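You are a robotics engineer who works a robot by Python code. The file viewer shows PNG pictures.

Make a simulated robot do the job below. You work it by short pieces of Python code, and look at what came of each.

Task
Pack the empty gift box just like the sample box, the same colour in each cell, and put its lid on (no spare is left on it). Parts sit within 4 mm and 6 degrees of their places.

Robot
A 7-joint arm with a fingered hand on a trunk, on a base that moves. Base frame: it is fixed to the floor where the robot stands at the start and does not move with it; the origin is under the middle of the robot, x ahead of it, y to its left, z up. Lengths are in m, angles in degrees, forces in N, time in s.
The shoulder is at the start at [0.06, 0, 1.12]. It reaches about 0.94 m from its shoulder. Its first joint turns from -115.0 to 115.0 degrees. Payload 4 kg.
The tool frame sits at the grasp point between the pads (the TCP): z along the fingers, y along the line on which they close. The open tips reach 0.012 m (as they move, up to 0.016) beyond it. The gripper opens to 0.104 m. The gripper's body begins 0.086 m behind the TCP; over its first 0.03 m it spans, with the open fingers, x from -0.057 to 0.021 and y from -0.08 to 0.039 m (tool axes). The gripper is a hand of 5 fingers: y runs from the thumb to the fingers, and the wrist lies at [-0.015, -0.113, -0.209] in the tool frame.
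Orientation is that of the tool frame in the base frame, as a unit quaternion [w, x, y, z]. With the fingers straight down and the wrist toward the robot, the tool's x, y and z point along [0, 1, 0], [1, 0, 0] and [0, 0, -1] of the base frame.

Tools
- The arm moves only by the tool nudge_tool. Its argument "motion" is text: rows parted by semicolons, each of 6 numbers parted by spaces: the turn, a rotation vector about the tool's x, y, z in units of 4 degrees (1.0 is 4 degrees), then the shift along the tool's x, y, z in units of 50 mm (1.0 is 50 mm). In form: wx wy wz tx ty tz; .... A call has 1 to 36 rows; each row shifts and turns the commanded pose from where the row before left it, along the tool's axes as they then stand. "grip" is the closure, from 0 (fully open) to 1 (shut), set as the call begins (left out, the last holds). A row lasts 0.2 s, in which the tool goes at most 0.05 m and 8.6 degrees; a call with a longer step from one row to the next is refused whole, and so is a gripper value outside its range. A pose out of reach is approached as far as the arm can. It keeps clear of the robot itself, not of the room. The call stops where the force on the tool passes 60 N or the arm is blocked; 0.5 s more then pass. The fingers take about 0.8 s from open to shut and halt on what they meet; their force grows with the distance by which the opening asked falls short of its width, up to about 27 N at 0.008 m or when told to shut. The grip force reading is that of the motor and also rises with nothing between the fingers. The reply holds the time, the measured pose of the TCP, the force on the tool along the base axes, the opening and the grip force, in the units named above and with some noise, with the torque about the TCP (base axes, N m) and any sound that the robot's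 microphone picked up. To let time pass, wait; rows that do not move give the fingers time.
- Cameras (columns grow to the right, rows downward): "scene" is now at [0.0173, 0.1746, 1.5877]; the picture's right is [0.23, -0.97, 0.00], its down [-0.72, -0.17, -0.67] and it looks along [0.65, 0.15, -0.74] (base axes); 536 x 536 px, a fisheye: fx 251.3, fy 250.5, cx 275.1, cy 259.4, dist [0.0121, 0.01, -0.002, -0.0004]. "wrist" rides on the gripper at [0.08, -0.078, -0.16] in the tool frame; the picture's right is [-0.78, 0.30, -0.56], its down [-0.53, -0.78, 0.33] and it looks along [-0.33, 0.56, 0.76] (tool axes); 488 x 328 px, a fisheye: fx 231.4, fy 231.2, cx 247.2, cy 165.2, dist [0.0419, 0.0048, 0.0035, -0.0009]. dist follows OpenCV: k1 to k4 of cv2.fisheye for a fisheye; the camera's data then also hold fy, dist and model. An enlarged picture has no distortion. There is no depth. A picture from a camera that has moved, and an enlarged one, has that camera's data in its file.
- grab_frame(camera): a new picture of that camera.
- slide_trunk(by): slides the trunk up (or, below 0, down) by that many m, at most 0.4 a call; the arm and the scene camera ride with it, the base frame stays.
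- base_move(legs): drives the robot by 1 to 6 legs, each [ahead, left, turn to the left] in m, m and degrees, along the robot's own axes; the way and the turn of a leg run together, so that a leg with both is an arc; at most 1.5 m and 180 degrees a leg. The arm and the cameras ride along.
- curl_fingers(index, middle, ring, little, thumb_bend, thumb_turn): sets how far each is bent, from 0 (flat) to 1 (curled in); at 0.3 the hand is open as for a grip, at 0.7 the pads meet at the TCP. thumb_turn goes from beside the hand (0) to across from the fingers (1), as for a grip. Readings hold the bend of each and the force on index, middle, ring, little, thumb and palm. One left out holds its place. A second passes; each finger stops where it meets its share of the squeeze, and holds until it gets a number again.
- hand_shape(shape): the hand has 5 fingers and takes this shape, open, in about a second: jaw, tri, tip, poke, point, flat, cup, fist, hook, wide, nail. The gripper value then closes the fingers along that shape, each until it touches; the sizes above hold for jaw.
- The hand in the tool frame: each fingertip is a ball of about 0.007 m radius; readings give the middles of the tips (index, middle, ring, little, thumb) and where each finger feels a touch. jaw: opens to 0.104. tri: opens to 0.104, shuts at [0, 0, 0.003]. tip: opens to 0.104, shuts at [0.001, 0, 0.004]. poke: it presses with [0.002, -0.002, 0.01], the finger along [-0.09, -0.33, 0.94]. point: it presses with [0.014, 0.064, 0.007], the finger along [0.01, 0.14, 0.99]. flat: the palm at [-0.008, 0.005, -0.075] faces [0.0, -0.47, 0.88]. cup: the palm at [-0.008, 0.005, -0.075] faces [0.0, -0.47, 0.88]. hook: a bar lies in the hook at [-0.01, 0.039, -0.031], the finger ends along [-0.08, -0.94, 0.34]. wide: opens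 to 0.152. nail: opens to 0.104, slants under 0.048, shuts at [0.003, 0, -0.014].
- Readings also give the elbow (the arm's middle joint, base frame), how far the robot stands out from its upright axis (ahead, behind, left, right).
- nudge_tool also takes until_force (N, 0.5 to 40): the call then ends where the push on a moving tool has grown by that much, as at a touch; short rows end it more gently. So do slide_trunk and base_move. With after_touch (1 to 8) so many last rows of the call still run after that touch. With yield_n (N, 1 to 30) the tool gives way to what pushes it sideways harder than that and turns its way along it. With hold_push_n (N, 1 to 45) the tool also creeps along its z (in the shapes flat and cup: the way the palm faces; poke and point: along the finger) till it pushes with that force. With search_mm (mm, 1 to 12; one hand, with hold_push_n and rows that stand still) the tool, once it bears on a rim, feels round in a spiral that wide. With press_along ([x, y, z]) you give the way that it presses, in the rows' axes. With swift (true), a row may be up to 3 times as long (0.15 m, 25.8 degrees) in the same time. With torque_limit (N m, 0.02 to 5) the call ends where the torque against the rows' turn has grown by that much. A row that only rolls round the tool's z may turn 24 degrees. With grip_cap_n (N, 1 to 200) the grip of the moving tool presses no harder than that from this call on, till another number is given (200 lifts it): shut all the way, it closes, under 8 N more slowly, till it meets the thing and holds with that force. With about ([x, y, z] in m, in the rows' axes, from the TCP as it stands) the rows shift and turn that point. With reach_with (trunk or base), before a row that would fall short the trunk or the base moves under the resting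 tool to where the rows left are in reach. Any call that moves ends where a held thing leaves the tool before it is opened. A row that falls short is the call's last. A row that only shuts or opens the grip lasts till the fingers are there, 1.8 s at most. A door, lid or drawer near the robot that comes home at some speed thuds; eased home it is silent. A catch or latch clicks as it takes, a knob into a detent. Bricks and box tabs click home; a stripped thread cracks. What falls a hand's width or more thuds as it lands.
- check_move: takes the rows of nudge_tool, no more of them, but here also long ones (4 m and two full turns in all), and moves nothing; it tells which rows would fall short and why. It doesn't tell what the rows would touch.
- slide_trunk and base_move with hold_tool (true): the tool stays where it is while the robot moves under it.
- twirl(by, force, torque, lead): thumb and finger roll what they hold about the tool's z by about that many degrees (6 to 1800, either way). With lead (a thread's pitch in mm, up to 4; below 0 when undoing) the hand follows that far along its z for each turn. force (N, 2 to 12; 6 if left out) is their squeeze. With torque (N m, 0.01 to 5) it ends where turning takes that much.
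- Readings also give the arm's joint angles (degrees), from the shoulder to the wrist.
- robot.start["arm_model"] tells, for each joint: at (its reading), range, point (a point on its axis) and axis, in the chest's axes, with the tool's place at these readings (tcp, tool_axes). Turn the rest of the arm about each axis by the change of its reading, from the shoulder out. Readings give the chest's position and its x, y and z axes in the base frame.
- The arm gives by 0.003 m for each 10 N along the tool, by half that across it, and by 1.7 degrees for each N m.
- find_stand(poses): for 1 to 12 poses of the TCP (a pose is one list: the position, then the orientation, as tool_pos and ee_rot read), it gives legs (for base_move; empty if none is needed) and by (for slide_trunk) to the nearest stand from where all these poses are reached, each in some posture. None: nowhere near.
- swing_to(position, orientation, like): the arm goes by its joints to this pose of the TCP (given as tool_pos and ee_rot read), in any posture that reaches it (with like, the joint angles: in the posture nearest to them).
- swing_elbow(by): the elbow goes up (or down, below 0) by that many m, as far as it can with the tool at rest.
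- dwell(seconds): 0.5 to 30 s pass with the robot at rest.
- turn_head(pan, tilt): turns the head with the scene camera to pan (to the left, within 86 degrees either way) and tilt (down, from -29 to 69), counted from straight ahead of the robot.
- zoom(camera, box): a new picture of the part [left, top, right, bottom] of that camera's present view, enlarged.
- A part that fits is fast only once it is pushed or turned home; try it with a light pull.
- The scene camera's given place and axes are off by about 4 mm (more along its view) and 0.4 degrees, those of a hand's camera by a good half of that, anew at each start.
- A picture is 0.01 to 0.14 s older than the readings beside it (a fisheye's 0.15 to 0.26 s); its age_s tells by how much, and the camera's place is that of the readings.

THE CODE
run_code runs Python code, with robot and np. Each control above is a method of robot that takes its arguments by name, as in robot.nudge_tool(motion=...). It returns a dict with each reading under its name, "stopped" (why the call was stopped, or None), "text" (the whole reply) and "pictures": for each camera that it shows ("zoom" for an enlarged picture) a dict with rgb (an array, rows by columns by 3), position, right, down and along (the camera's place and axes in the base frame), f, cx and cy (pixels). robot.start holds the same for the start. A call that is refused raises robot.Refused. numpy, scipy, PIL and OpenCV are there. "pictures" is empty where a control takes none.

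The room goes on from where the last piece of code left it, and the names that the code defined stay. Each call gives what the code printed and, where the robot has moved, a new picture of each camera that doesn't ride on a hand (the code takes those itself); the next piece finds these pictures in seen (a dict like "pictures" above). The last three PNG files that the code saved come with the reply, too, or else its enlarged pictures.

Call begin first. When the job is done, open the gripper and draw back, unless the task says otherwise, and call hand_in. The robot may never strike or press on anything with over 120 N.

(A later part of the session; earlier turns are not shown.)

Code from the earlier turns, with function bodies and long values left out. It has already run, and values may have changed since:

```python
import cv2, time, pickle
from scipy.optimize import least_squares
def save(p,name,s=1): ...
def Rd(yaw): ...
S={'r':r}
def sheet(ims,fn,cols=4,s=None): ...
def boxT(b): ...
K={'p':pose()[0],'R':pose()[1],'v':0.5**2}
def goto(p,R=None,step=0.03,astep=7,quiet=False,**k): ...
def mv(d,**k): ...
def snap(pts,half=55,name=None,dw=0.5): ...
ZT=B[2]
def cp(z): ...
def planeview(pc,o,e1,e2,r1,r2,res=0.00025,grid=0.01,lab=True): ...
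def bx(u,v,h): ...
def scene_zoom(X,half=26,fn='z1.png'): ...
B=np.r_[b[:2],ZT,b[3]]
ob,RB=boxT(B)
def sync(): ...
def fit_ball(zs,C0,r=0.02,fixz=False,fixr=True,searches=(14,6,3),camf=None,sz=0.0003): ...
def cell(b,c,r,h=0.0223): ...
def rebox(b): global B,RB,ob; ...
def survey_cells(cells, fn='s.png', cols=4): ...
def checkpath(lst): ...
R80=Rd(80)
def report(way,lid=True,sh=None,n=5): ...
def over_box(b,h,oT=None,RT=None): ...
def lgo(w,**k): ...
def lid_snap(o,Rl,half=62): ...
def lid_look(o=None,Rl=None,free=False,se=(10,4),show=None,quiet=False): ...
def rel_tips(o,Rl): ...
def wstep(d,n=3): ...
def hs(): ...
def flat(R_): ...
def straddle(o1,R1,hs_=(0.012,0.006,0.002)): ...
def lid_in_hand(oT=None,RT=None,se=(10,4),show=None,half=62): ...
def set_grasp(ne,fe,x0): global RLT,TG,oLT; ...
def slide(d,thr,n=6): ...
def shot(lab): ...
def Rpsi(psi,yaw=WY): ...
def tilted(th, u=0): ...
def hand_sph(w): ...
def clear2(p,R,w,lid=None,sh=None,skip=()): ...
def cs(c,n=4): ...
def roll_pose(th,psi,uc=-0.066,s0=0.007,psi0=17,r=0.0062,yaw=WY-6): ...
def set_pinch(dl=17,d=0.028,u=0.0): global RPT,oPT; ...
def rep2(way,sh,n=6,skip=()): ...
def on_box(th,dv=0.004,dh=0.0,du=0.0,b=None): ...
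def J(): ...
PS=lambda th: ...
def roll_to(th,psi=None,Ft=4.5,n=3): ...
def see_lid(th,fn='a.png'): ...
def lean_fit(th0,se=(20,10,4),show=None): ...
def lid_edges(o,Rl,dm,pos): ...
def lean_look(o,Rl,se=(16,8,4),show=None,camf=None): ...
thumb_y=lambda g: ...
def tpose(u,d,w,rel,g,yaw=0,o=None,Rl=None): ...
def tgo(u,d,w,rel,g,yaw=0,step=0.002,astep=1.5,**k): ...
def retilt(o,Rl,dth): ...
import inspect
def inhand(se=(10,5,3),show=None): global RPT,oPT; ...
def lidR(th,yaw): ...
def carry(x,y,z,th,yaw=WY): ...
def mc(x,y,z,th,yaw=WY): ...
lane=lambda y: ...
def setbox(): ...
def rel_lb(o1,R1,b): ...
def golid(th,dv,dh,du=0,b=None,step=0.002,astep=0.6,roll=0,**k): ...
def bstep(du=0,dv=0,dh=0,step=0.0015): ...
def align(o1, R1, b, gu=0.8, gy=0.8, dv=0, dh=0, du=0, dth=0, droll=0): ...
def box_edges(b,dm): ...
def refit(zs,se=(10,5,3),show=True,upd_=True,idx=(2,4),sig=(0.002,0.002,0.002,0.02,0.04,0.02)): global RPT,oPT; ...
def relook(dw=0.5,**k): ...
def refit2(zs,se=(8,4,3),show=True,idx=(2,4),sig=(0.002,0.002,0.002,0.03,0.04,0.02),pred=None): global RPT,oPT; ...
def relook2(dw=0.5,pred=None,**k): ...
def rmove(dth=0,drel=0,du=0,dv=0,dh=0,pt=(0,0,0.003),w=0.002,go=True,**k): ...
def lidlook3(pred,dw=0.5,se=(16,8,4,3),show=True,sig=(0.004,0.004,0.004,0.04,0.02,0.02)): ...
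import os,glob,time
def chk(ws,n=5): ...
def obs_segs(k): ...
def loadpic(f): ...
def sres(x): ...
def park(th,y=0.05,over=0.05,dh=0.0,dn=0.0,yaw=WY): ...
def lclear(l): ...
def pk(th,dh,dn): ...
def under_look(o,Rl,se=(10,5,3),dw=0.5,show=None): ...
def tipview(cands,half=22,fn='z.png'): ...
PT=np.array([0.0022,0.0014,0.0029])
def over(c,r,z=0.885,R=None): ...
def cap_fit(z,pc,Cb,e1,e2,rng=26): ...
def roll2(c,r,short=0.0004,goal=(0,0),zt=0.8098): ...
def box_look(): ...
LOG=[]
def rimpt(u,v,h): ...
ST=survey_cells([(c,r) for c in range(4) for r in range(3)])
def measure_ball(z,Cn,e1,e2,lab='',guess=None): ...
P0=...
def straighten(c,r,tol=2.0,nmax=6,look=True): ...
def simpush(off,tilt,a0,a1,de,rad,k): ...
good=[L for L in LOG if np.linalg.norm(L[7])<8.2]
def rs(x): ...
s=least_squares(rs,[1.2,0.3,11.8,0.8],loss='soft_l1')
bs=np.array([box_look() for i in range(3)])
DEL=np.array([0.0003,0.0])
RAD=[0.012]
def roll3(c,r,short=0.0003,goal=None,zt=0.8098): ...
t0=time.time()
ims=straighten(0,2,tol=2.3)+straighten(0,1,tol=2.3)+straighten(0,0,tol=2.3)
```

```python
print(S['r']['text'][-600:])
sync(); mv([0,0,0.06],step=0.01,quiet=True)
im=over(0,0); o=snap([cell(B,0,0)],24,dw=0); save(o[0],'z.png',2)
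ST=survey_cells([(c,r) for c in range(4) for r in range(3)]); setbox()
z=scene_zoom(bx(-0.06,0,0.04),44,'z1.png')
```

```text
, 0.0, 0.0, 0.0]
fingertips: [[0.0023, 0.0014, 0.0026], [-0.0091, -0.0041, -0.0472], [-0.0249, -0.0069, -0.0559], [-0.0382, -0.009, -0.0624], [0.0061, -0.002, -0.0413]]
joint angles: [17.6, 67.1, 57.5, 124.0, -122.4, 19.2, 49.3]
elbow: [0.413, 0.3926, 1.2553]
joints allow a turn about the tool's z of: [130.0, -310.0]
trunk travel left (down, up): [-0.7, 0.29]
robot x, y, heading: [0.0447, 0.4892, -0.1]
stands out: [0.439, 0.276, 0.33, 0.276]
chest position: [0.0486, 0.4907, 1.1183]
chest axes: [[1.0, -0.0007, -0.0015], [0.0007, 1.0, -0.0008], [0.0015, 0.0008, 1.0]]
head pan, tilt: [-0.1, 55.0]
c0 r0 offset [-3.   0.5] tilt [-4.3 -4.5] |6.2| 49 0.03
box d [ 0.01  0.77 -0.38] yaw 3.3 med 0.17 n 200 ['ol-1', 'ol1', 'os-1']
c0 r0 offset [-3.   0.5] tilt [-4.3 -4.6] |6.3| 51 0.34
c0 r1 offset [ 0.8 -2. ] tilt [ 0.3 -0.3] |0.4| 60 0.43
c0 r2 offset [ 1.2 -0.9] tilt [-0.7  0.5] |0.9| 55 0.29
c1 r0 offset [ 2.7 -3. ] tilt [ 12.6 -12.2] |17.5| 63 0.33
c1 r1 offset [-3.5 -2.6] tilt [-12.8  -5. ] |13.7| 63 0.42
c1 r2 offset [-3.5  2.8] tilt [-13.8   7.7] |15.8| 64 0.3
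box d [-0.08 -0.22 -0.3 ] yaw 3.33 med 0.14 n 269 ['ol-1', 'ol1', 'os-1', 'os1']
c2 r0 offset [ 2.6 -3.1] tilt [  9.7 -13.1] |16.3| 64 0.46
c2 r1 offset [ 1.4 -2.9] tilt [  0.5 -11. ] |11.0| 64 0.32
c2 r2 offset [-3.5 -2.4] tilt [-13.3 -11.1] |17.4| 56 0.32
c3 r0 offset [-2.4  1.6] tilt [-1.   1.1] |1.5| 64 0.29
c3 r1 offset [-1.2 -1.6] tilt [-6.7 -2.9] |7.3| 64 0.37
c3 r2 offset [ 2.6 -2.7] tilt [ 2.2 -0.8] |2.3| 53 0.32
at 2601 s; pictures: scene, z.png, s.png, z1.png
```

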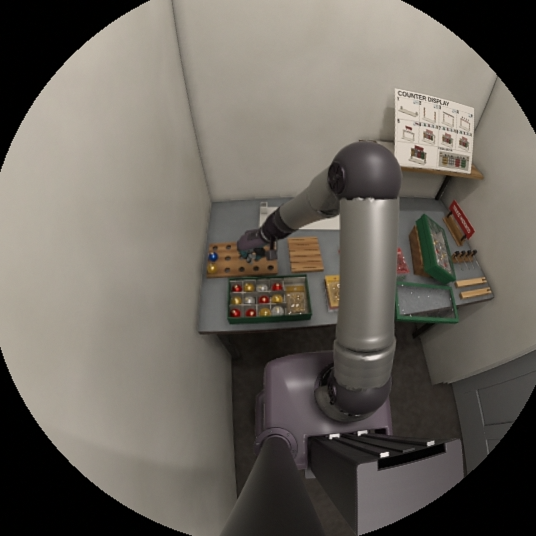

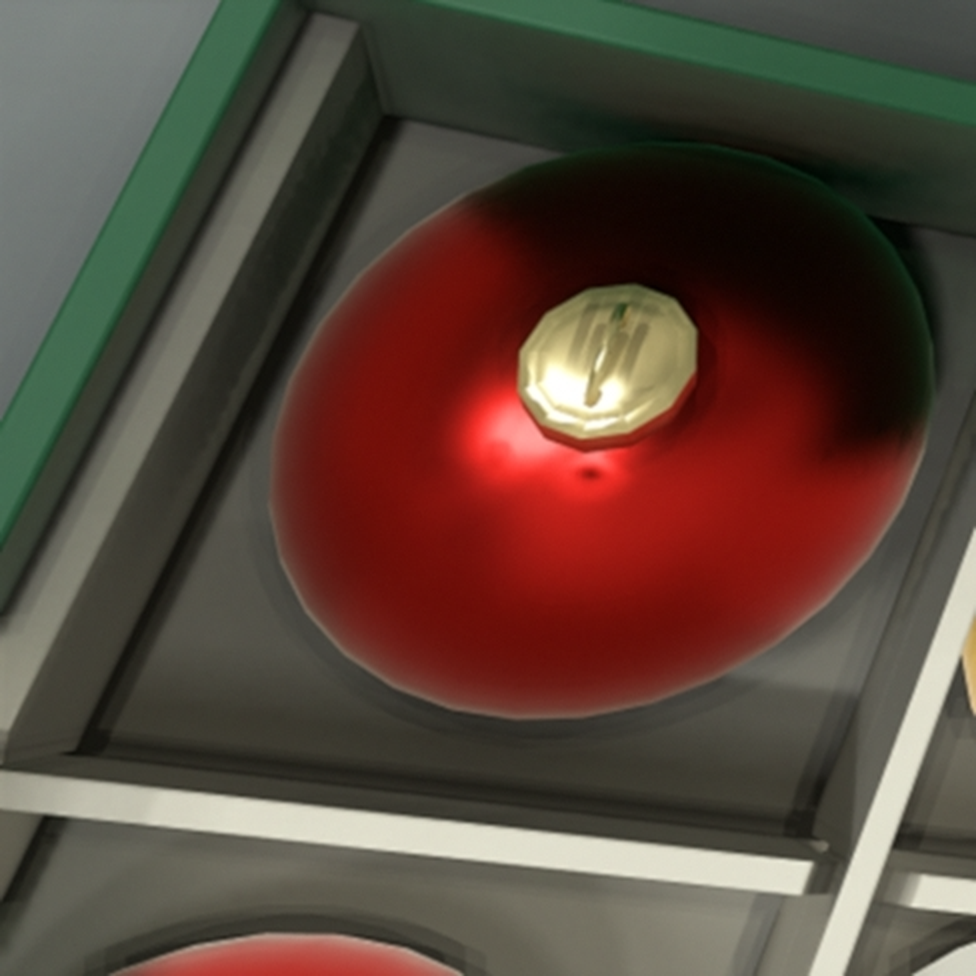

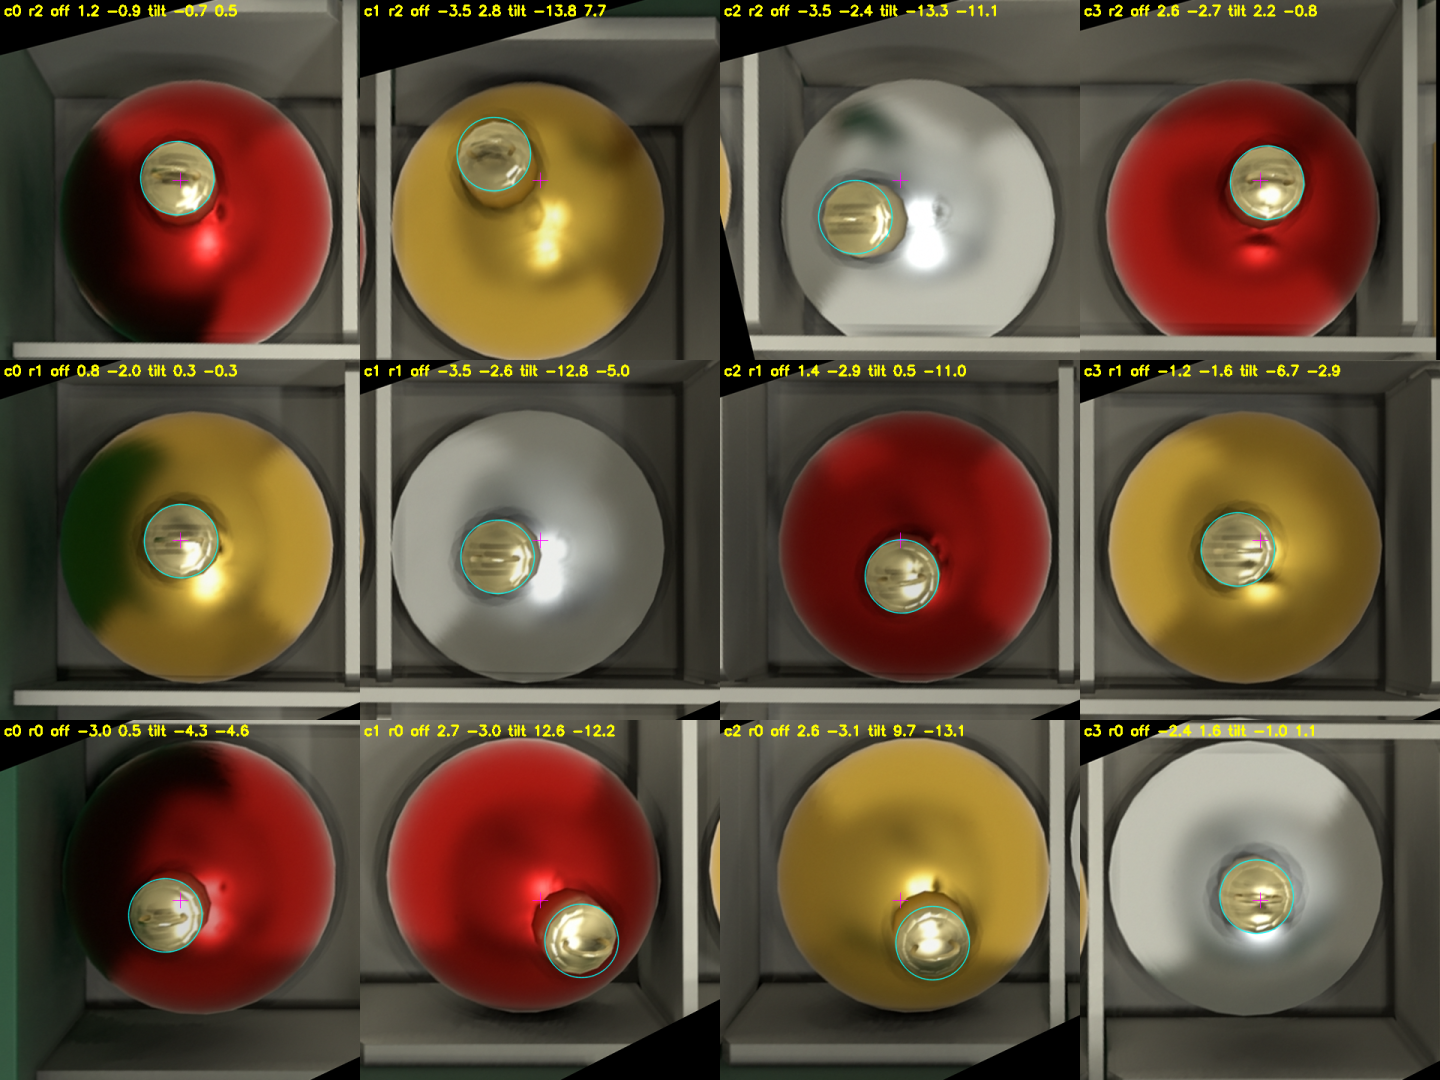

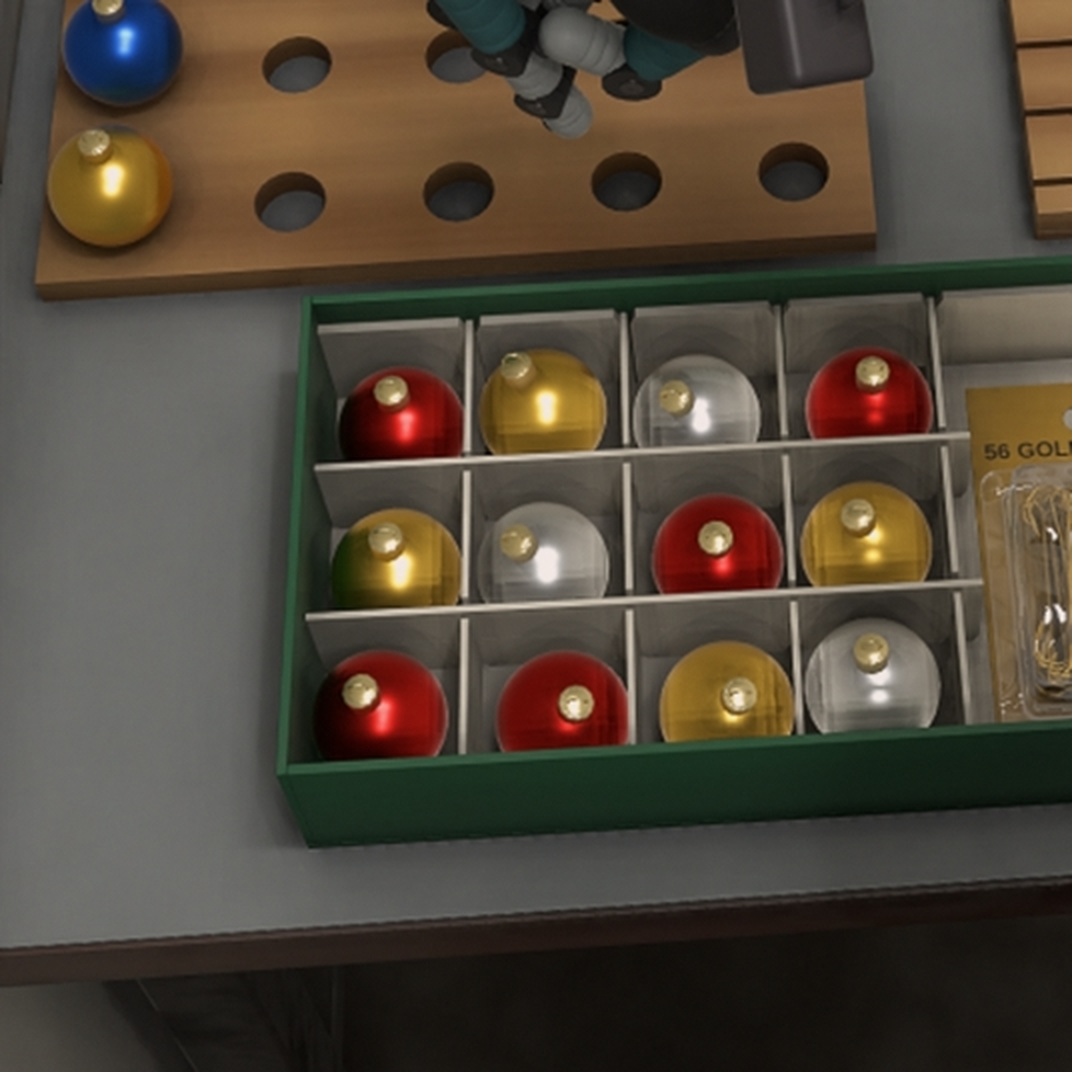

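```python
def roll4(c,r,short=0.0003,goal=None,zt=0.8098,yaw=None):
    off,tilt=ST[c,r]; tilt=np.array(tilt); n=np.linalg.norm(tilt)
    if goal is None: goal=tilt/n*1.5 if n>9 else np.zeros(2)
    goal=np.array(goal,float); off0=np.array(off); off=off0/1000; t=np.radians(tilt); dt=t-np.radians(goal); d=dt/np.linalg.norm(dt); big=n>8
    a=np.degrees(np.arctan2(d[0],-d[1])+B[3])          # world heading of the push
    if yaw is None: yaw=a if(30<a<75 and c>0) else 80
    R=Rd(yaw); nail=abs(a-yaw)<30
    cap=off+0.0256*np.sin(t); capf=off-0.02*dt+0.0256*np.sin(np.radians(goal))
    st=cap+d*((0.0125 if big else 0.0135)+0.0005*nail); en=capf+d*(RAD[0]+0.0006*nail+short); zs_=0.8114 if big else zt+0.0003
    if (r==2 and st[1]>0.0174) or(r==0 and st[1]<-0.0181) or(c==0 and st[0]<-0.0142): print('  start too near the wall',st*1e3); return None
    def W(b,q,z): o_,Rb=boxT(b); X=cell(b,c,r)+Rb@np.r_[q-DEL,0]; X[2]=z+(o_[2]-ZT)*0.5; return X-R@PT
    def act(b): return (K['p']+K['R']@PT-cell(b,c,r))@boxT(b)[1]
    def safe(p,step):
        r_=goto(p,R,step=step,quiet=True,until_force=1.6); f=r_['finger forces'][0]
        if r_['stopped'] or f>0.8: print('  contact',f,r_['stopped']); mv([0,0,0.004],step=0.002,quiet=True); mv([0,0,0.06],quiet=True); return False
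        return True
    goto(W(B,st,0.875),R,quiet=True); goto(W(B,st,0.8285),R,step=0.01,quiet=True)
    b=box_look(); goto(W(b,st,0.8205),R,step=0.002,quiet=True)
    b=box_look()
    if not safe(W(b,st,zs_),0.001): return [over(c,r)]
    b=box_look(); a0=act(b); e1=(K['p']-W(b,st,zs_))*1000
    if big and not safe(W(b,st-d*0.003,0.8102),0.0005): return [over(c,r)]
    if not safe(W(b,en,zt),0.0005): return [over(c,r)]
    b=box_look(); a1=act(b); e2=(K['p']-W(b,en,zt))*1000
    print('  yaw %.0f goal'%yaw,np.round(goal,1),'errs',e1.round(1),e2.round(1))
    up=RB@np.r_[d*0.4,1.0]; mv(up*0.003,step=0.0006,quiet=True); mv([0,0,0.012],step=0.003,quiet=True); mv([0,0,0.05],quiet=True)
    ims=[over(c,r)]; LOG.append((c,r,off0,tilt,a0,a1,*ST[c,r])); return ims
def straighten(c,r,tol=2.3,nmax=3,look=True):
    ims=[over(c,r)] if look else []
    for i in range(nmax):
        off,tilt=ST[c,r]; t2=(off-np.array(P0[c,r]))/0.349
        if S['nb']<45: print('poor ball fit, stop'); break
        if np.linalg.norm(tilt)>6 and np.linalg.norm(t2-tilt)>3.5:
            print('  cap and ball offset disagree',t2.round(1))
            if np.linalg.norm(t2-tilt)>8: break
            ST[c,r]=(off,t2)
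        if np.linalg.norm(ST[c,r][1])<=tol: break
        o=roll4(c,r)
        if o is None: break
        ims+=o
    return ims
P0[0,0]=(-1.5,2.1)
checkpath([(cell(B,1,0)+[0,0,0.09],Rd(48)),(cell(B,1,0)+[-0.017,-0.017,0.028],Rd(48)),(cell(B,2,0)+[0,0,0.09],Rd(40)),(cell(B,2,0)+[-0.017,-0.017,0.028],Rd(40))])
ims=straighten(1,0,nmax=1); sheet(ims,'s.png',cols=5,s=0.6)
```

```text
5 every row is in reach
fingertips at the last pose, as now bent (base frame): [[0.38, 0.668, 0.809], [0.383, 0.656, 0.859], [0.391, 0.642, 0.867], [0.398, 0.63, 0.874], [0.374, 0.668, 0.853]]
c1 r0 offset [ 2.6 -3.1] tilt [ 12.5 -12.2] |17.5| 64 0.31
  yaw 49 goal [ 1.1 -1. ] errs [-1.  -0.1  0.6] [ 0.4  0.4 -0.2]
c1 r0 offset [-1.3  0.8] tilt [ 1.4 -0.9] |1.7| 53 0.33
at 2624 s; pictures: scene, s.png
```

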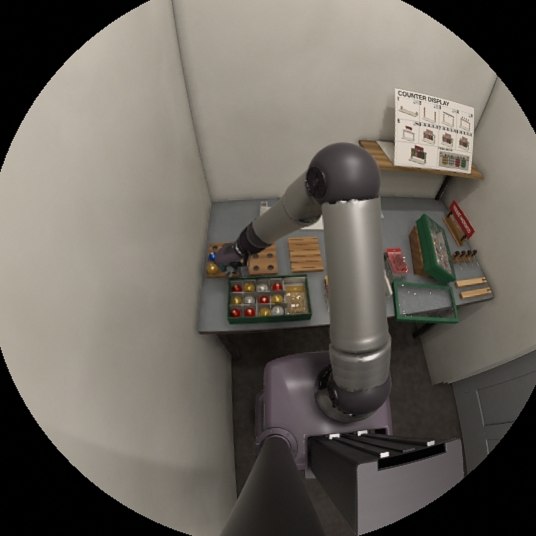

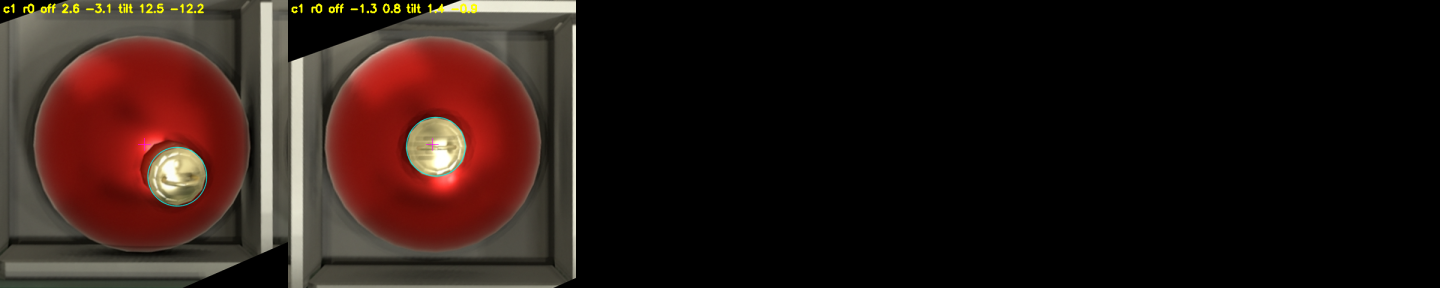

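```python
ims=straighten(2,0)+straighten(1,2)+straighten(2,2); sheet(ims,'s.png',cols=5,s=0.6)
```

```text
c2 r0 offset [ 2.4 -3.1] tilt [  9.9 -12.7] |16.1| 64 0.32
  start too near the wall [ 14.79   -18.9257]
c1 r2 offset [-3.5  2.9] tilt [-14.    7.7] |16.0| 61 0.3
STOPPED stopped in row 4: the force on the tool changed by as much as was asked; the commanded pose now lies on the row's line, as far along as the tool got
t2637 p [0.5038 0.754  0.8137] yaw 80.1 z [-0.002  0.    -1.   ] F [-0.4, -0.5, 1.4] T [-0.03, 0.0, 0.01] w 0.0 gf 0.1 ff [0.2, 0.0, 0.0, 0.1, 0.0, 0.0] stop stopped in row 4: the force on the tool changed by as much as was asked; the commanded pose now lies on the row's line, as far along as the tool got
  contact 0.2 stopped in row 4: the force on the tool changed by as much as was asked; the commanded pose now lies on the row's line, as far along as the tool got
c1 r2 offset [-3.2  2.8] tilt [-13.    7.5] |15.0| 61 0.34
  yaw 80 goal [-1.3  0.8] errs [0.4 1.1 0.7] [-0.8 -0.3 -0. ]
c1 r2 offset [2.  2.8] tilt [1.2 7.7] |7.8| 64 0.3
  start too near the wall [ 4.6475 19.6148]
c2 r2 offset [-3.6 -2.4] tilt [-13.5 -11.1] |17.5| 64 0.36
  yaw 80 goal [-1.2 -1. ] errs [ 0.3 -0.   1.3] [-0.2 -0.1  0.9]
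c2 r2 offset [0. 1.] tilt [-2.9 -1.8] |3.4| 64 0.58
  yaw 80 goal [0. 0.] errs [ 0.2 -0.1  0.1] [-0.3  0.6  0.8]
c2 r2 offset [0.2 1.3] tilt [-2.4 -0.8] |2.5| 64 0.6
  yaw 80 goal [0. 0.] errs [0.1 0.2 0.3] [-0.7  0.4 -0.8]
c2 r2 offset [0.4 1.4] tilt [-1.9 -0.7] |2.0| 64 0.59
at 2716 s; pictures: scene, s.png
```

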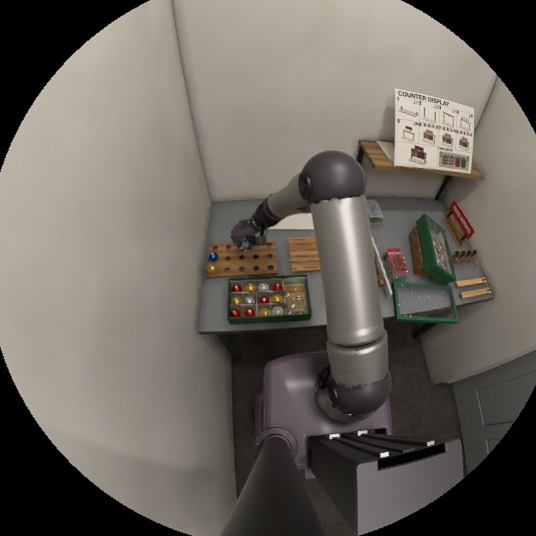

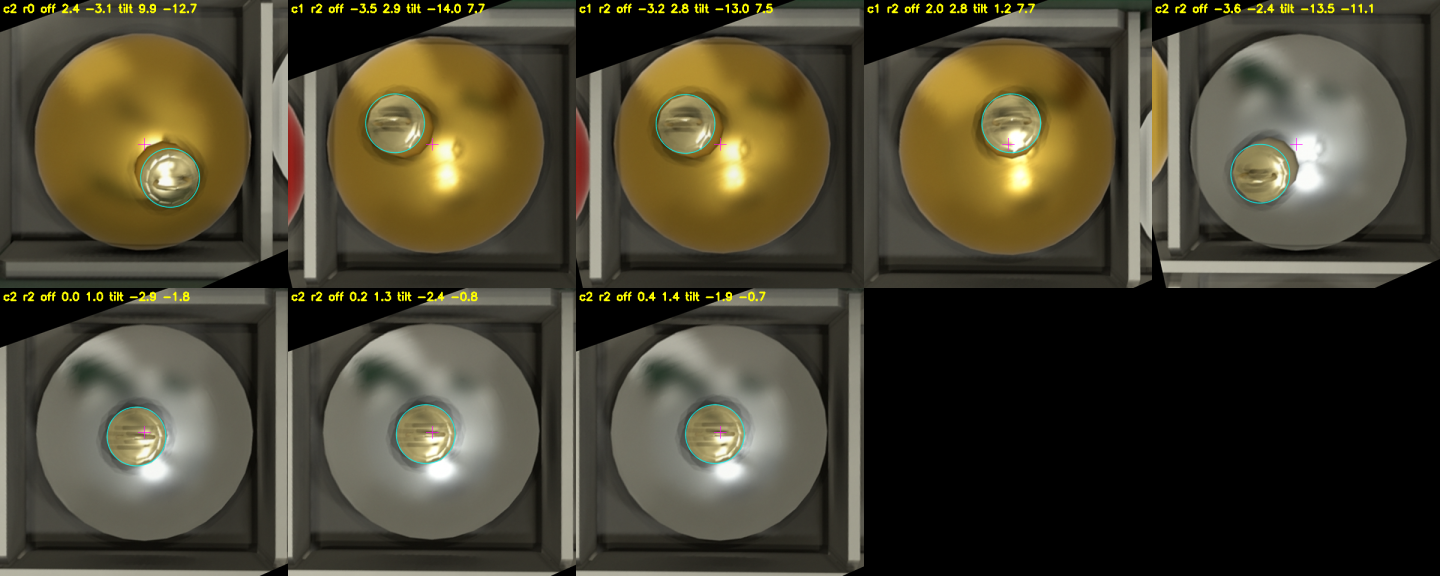

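```python
src=inspect.getsource(roll4).replace("yaw=None):","yaw=None,sd=None):").replace("st=cap+d*((0.0125 if big else 0.0135)+0.0005*nail)","st=cap+d*(sd or ((0.0125 if big else 0.0135)+0.0005*nail))").replace("st[1]>0.0174","st[1]>0.018").replace("st[1]<-0.0181","st[1]<-0.0183").replace("en=capf+d*(RAD[0]+0.0006*nail+short)","en=capf+d*(RAD[0]+0.0006*nail+short-0.0007*(abs(abs(a-yaw)-180)<50))")
exec(src)
ims=[over(2,0)]; o=roll4(2,0,goal=(-0.4,-1.8),sd=0.0128); ims+=o or []
ims+=[over(1,2)]; o=roll4(1,2,goal=(-1.6,0.6),sd=0.0122); ims+=o or []
ims+=straighten(1,1); sheet(ims,'s.png',cols=5,s=0.6)
```

```text
c2 r0 offset [ 2.4 -3.1] tilt [  9.9 -12.7] |16.2| 64 0.38
  yaw 47 goal [-0.4 -1.8] errs [0.9 0.4 0. ] [-0.9 -1.  -0.1]
c2 r0 offset [0.5 1. ] tilt [ 4.6 -1.6] |4.8| 64 0.34
c1 r2 offset [1.9 2.8] tilt [1.3 7.7] |7.8| 63 0.35
  yaw 80 goal [-1.6  0.6] errs [-1.3 -0.5 -0.4] [-0.  -0.9 -0. ]
c1 r2 offset [-0.   0.7] tilt [-4.3  1.4] |4.6| 64 0.31
c1 r1 offset [-3.1 -2.6] tilt [-11.9  -5. ] |12.9| 64 0.59
STOPPED stopped in row 4: the force on the tool changed by as much as was asked; the commanded pose now lies on the row's line, as far along as the tool got
t2769 p [0.4358 0.7519 0.8143] yaw 80.0 z [-0.002  0.    -1.   ] F [-0.4, -0.6, -0.2] T [0.0, 0.0, 0.01] w 0.0 gf 0.0 ff [0.1, 0.0, 0.0, 0.0, 0.1, 0.0] stop stopped in row 4: the force on the tool changed by as much as was asked; the commanded pose now lies on the row's line, as far along as the tool got
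  contact 0.1 stopped in row 4: the force on the tool changed by as much as was asked; the commanded pose now lies on the row's line, as far along as the tool got
box d [-2.06 -0.51  0.01] yaw 3.16 med 0.11 n 195 ['ol-1', 'ol1', 'os-1']
c1 r1 offset [-3.1 -2.6] tilt [-11.9  -4.9] |12.9| 64 0.34
STOPPED stopped in row 4: the force on the tool changed by as much as was asked; the commanded pose now lies on the row's line, as far along as the tool got
t2782 p [0.4369 0.7524 0.8142] yaw 80.0 z [ 0.002 -0.004 -1.   ] F [-0.6, 0.4, 1.5] T [0.03, -0.01, 0.02] w 0.0 gf 0.0 ff [1.8, 0.1, 0.0, 0.0, 0.1, 0.0] stop stopped in row 4: the force on the tool changed by as much as was asked; the commanded pose now lies on the row's line, as far along as the tool got
  contact 1.8 stopped in row 4: the force on the tool changed by as much as was asked; the commanded pose now lies on the row's line, as far along as the tool got
c1 r1 offset [-3.1 -2.6] tilt [-12.1  -5. ] |13.1| 64 0.55
  yaw 80 goal [-1.4 -0.6] errs [ 0.2 -1.7 -0.2] [-0.1  0.1  0. ]
c1 r1 offset [ 0.8 -1.1] tilt [-0.9 -0.7] |1.2| 64 0.62
at 2805 s; pictures: scene, s.png
```

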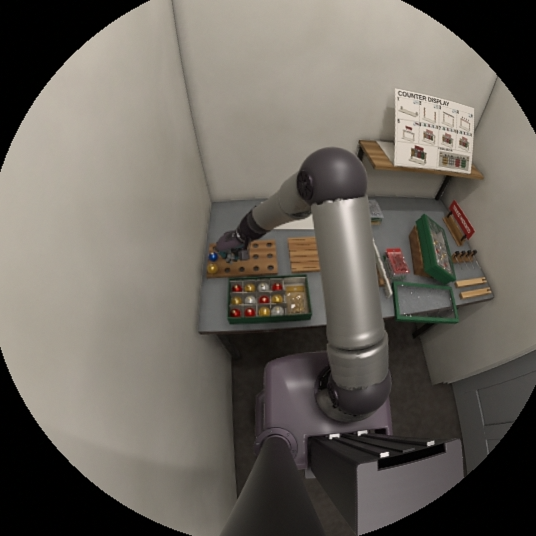

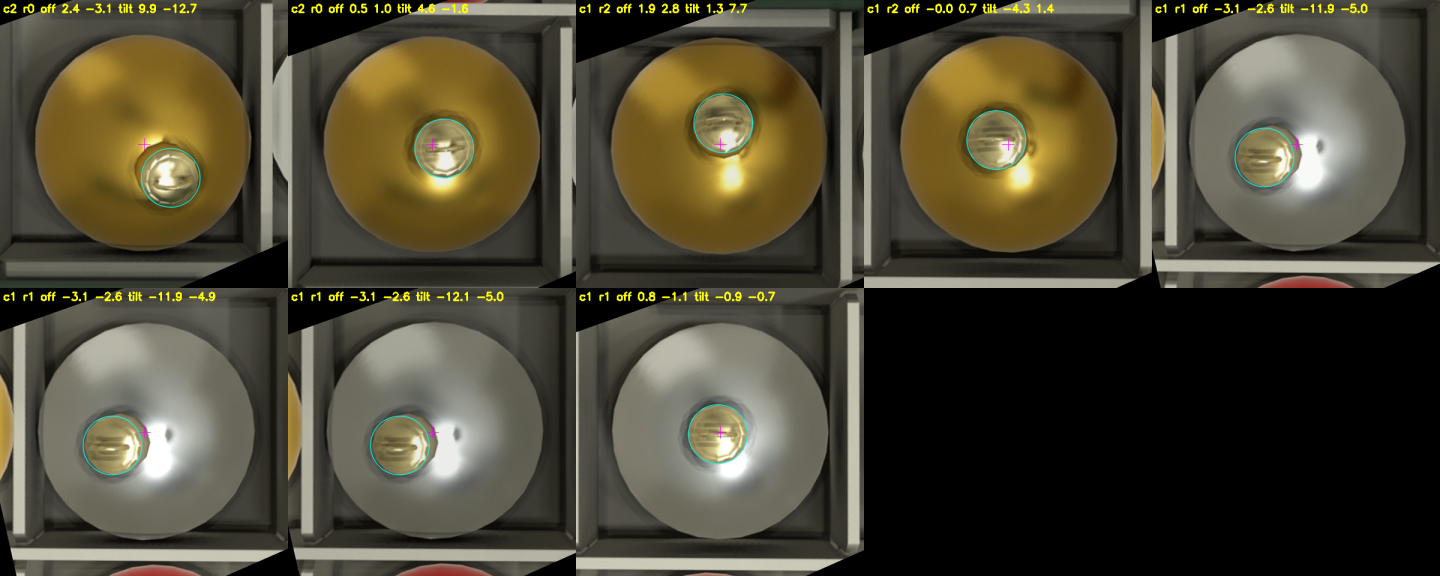

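```python
ims=straighten(2,1,nmax=2)+straighten(3,1,nmax=2)+straighten(0,0,nmax=2); sheet(ims,'z.png',cols=5,s=0.6)
ST=survey_cells([(c,r) for c in range(4) for r in range(3)]); setbox()
```

```text
box d [-2.32 -0.21 -0.05] yaw 3.21 med 0.12 n 224 ['ol-1', 'ol1', 'os-1', 'os1']
c2 r1 offset [ 1.4 -2.9] tilt [  0.5 -10.9] |11.0| 62 0.34
box d [0.69 1.62 0.2 ] yaw 3.34 med 0.12 n 119 ['il-1', 'ol1', 'os-1']
  yaw 80 goal [ 0.1 -1.5] errs [ 0.2  0.2 -0.3] [ 0.5  0.6 -0.2]
c2 r1 offset [1.7 0.6] tilt [ 1.7 -0.5] |1.8| 62 0.51
c3 r1 offset [-1.3 -1.6] tilt [-6.6 -3. ] |7.2| 64 0.33
  yaw 80 goal [0. 0.] errs [0.3 0.7 0.8] [ 0.3  0.2 -0.7]
c3 r1 offset [ 1.5 -1.7] tilt [ 1.4 -3.3] |3.6| 64 0.53
  yaw 80 goal [0. 0.] errs [-0.1 -0.2  0.7] [-1.5  0.  -1.1]
c3 r1 offset [ 1.4 -0.5] tilt [1.3 0.2] |1.4| 64 0.55
c0 r0 offset [-3.   0.4] tilt [-4.4 -4.6] |6.3| 49 0.25
  start too near the wall [-14.2976 -11.3453]
box d [-1.14  0.33  0.11] yaw 3.24 med 0.19 n 201 ['ol-1', 'ol1', 'os-1']
c0 r0 offset [-3.   0.4] tilt [-4.4 -4.7] |6.4| 54 0.35
c0 r1 offset [ 0.9 -2. ] tilt [ 0.  -0.3] |0.3| 63 0.35
c0 r2 offset [ 1.2 -0.9] tilt [-0.8  0.6] |1.0| 54 0.3
c1 r0 offset [-1.2  0.9] tilt [ 1.6 -1.2] |1.9| 62 0.3
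c1 r1 offset [ 0.8 -1. ] tilt [-1.  -0.8] |1.3| 64 0.34
c1 r2 offset [-0.1  0.6] tilt [-4.4  1.6] |4.7| 64 0.33
box d [1.39 0.32 0.23] yaw 3.21 med 0.16 n 270 ['ol-1', 'ol1', 'os-1', 'os1']
c2 r0 offset [0.7 1.1] tilt [ 4.4 -1.3] |4.6| 64 0.24
c2 r1 offset [1.8 0.7] tilt [ 1.4 -0.6] |1.5| 60 0.29
c2 r2 offset [0.5 1.3] tilt [-1.9 -0.6] |2.0| 64 0.47
c3 r0 offset [-2.4  1.6] tilt [-1.1  1.2] |1.6| 64 0.33
c3 r1 offset [ 1.4 -0.6] tilt [1.4 0.5] |1.5| 64 0.39
c3 r2 offset [ 2.5 -2.8] tilt [ 2.2 -0.7] |2.3| 52 0.33
at 2869 s; pictures: scene, z.png, s.png
```

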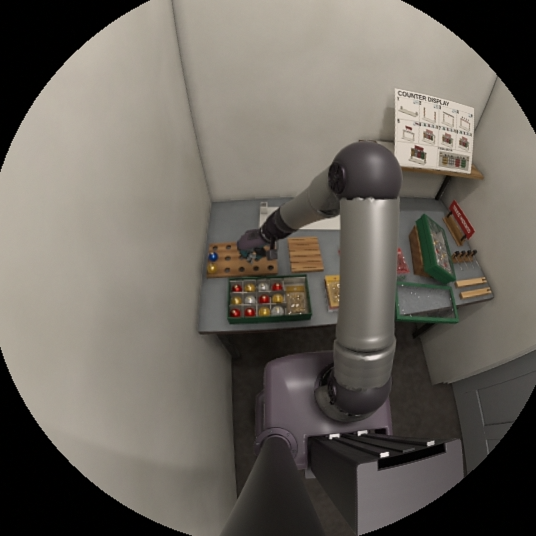

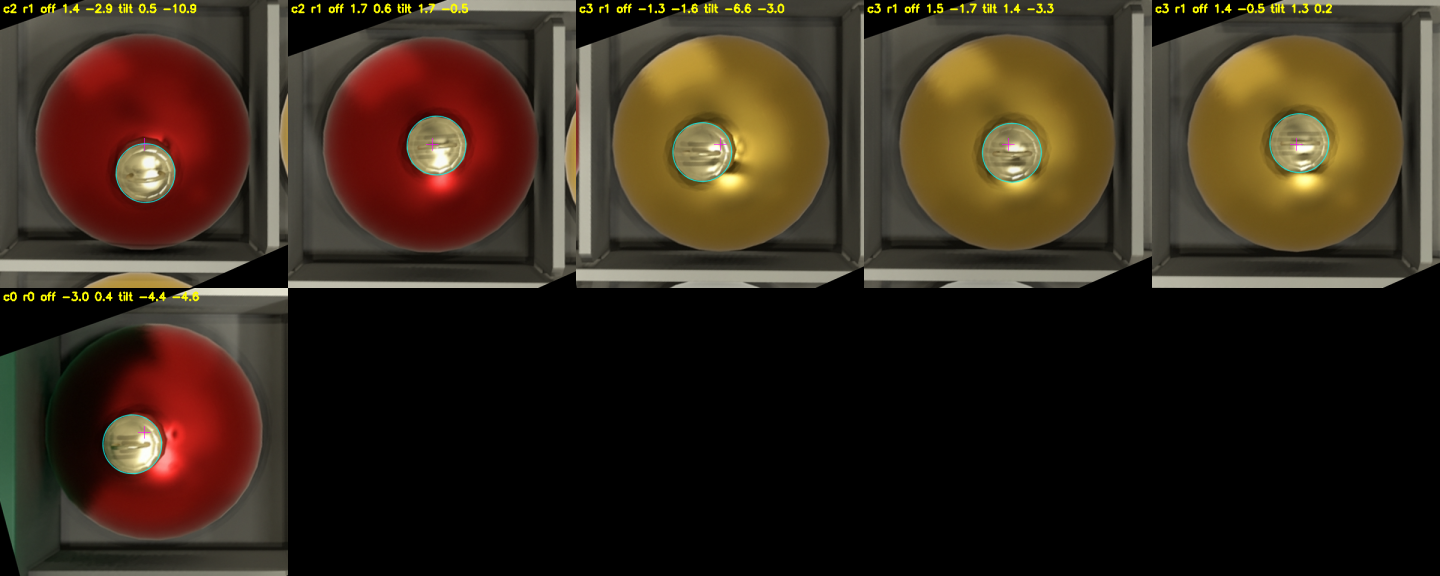

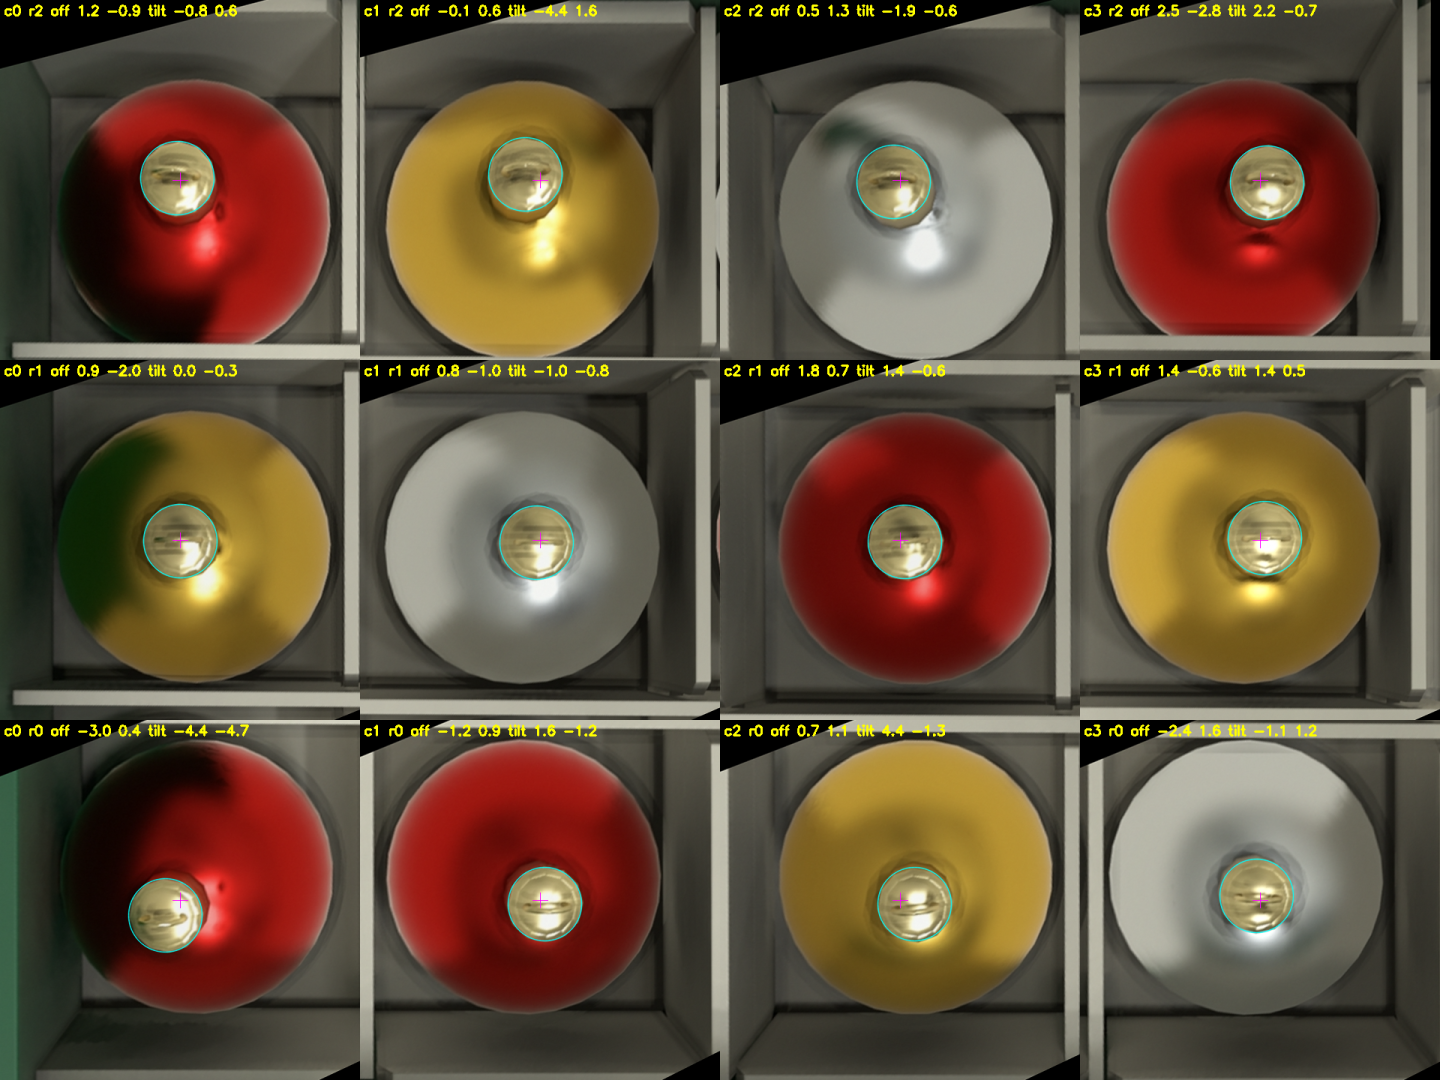

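```python
pp=cell(B,0,0)+RB@[-0.012,-0.013,0.026]; Ry=Rd(35); C,r_=hand_sph(0.01); print('left extent',((pp+C@Ry.T)[:,1]+r_).max()); checkpath([(pp+[0,0,0.07],Ry),(pp,Ry)])
ims=[over(0,0)]; ims+=roll4(0,0,goal=(-1.8,-0.6),yaw=35,sd=0.0135) or []
ims+=[over(3,2)]; ims+=roll4(3,2,goal=(-0.4,1.4),short=0.0) or []
ims+=straighten(1,2,nmax=2)+straighten(2,0,nmax=2); sheet(ims,'z.png',cols=5,s=0.6)
```

```text
left extent 0.8454284696583227
4 every row is in reach
fingertips at the last pose, as now bent (base frame): [[0.38, 0.793, 0.806], [0.382, 0.781, 0.856], [0.389, 0.766, 0.864], [0.395, 0.754, 0.871], [0.374, 0.794, 0.85]]
c0 r0 offset [-3.   0.4] tilt [-4.3 -4.6] |6.3| 47 0.16
  yaw 35 goal [-1.8 -0.6] errs [-0.2 -0.5 -0. ] [0.3 1.8 0.3]
c0 r0 offset [-2.5  1.2] tilt [-2.8 -2.3] |3.6| 52 0.41
c3 r2 offset [ 2.6 -2.6] tilt [ 2.4 -1. ] |2.6| 63 0.33
box d [-1.01 -1.82 -0.18] yaw 3.24 med 0.1 n 113 ['ol1', 'os-1', 'os1']
  yaw 52 goal [-0.4  1.4] errs [-1.3  0.4 -0. ] [ 0.5 -0.4  0.1]
c3 r2 offset [ 2.1 -1.9] tilt [0.7 1.4] |1.6| 63 0.43
c1 r2 offset [-0.1  0.7] tilt [-4.3  1.4] |4.5| 64 0.52
  yaw 80 goal [0. 0.] errs [ 0.7 -1.9 -0.1] [0.  0.2 1.9]
c1 r2 offset [ 1.3 -0. ] tilt [-0.8 -0.3] |0.8| 64 0.54
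c2 r0 offset [0.5 1. ] tilt [ 4.6 -1.6] |4.9| 64 0.54
  yaw 75 goal [0. 0.] errs [1.  0.6 0.9] [ 0.5  1.1 -0.1]
c2 r0 offset [-1.4  2.2] tilt [-1.3  2.3] |2.6| 64 0.57
  yaw 80 goal [0. 0.] errs [0.1 0.2 0.6] [-0.2 -0.7  0.7]
c2 r0 offset [-1.   1.5] tilt [ 0.1 -0.4] |0.4| 64 0.58
at 2967 s; pictures: scene, z.png
```

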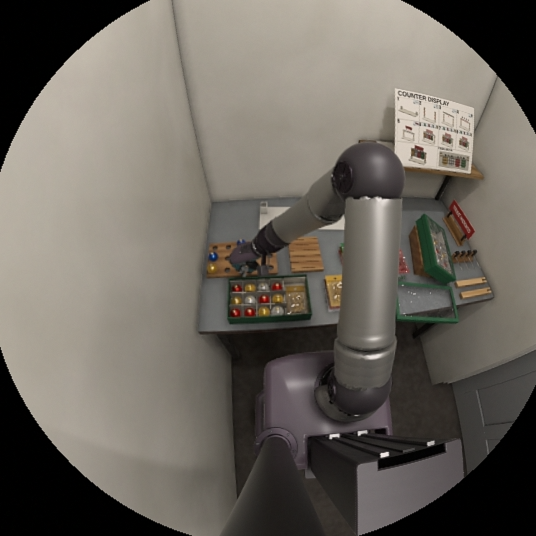

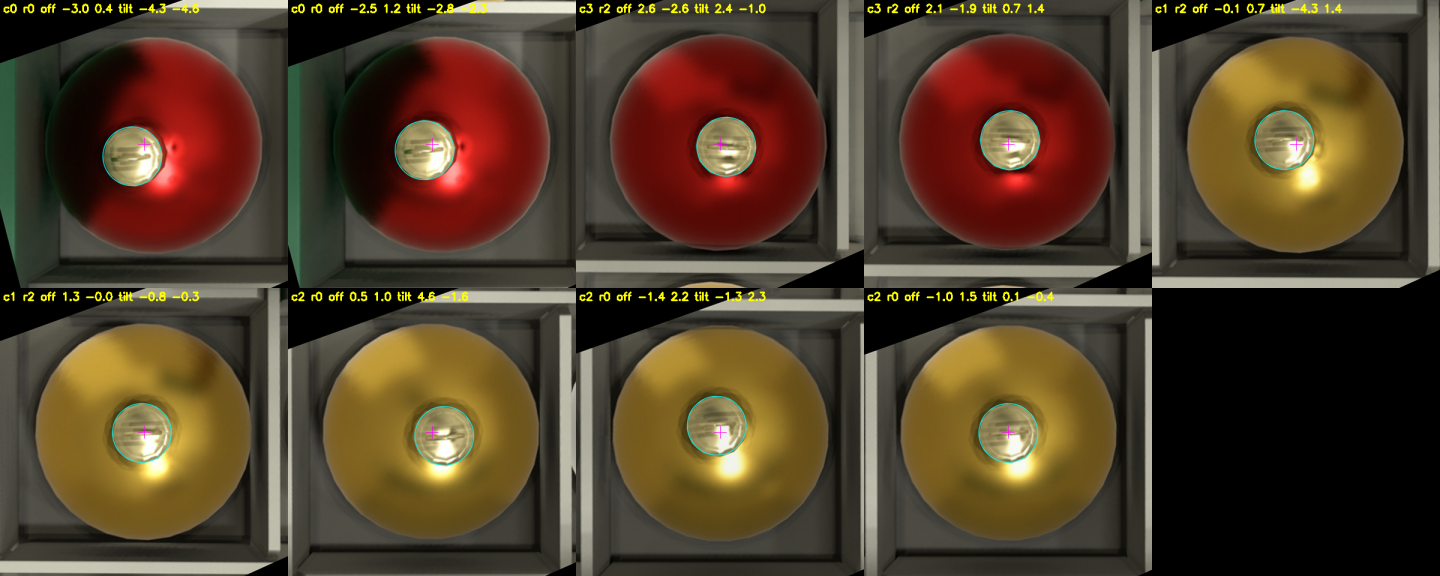

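```python
ims=[over(0,0)]; ims+=roll4(0,0,goal=(-1.2,-0.3),yaw=35,sd=0.0132,short=-0.0002) or []
ST=survey_cells([(c,r) for c in range(4) for r in range(3)]); setbox(); print(B)
```

```text
c0 r0 offset [-2.4  1.3] tilt [-3.  -2.3] |3.8| 51 0.29
box d [-0.59  1.61 -0.01] yaw 3.12 med 0.35 n 49 ['il-1', 'is-1']
  yaw 35 goal [-1.2 -0.3] errs [-0.2 -1.7  0.6] [0.2 2.1 0.9]
c0 r0 offset [-2.9  0.9] tilt [-4.2 -3.3] |5.3| 48 0.03
box d [-0.6  -0.17 -0.37] yaw 3.17 med 0.22 n 199 ['ol-1', 'ol1', 'os-1']
c0 r0 offset [-2.9  1. ] tilt [-4.2 -3.2] |5.3| 53 0.22
c0 r1 offset [ 0.8 -1.9] tilt [ 0.1 -0.4] |0.4| 62 0.26
c0 r2 offset [ 1.  -0.9] tilt [-1.1  0.8] |1.3| 57 0.38
c1 r0 offset [-1.   0.6] tilt [ 2.4 -1.7] |2.9| 62 0.35
c1 r1 offset [ 0.6 -1.2] tilt [-1.3 -1.1] |1.7| 64 0.38
c1 r2 offset [ 1.1 -0.2] tilt [-0.9 -0.3] |0.9| 58 0.46
box d [-0.24  0.28 -0.82] yaw 3.18 med 0.17 n 268 ['ol-1', 'ol1', 'os-1', 'os1']
c2 r0 offset [-0.8  1.4] tilt [ 0.4 -0.3] |0.5| 62 0.35
c2 r1 offset [2.2 0.4] tilt [ 2.3 -0.9] |2.4| 59 0.43
c2 r2 offset [0.2 1.2] tilt [-2.8 -0.9] |3.0| 64 0.34
c3 r0 offset [-2.6  1.7] tilt [-1.4  1.8] |2.3| 63 0.35
c3 r1 offset [ 1.6 -0.5] tilt [1.8 0.4] |1.8| 64 0.43
c3 r2 offset [ 2.1 -1.9] tilt [0.9 2.1] |2.3| 58 0.31
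[0.448  0.6681 0.7614 0.0555]
at 2990 s; pictures: scene, s.png
```

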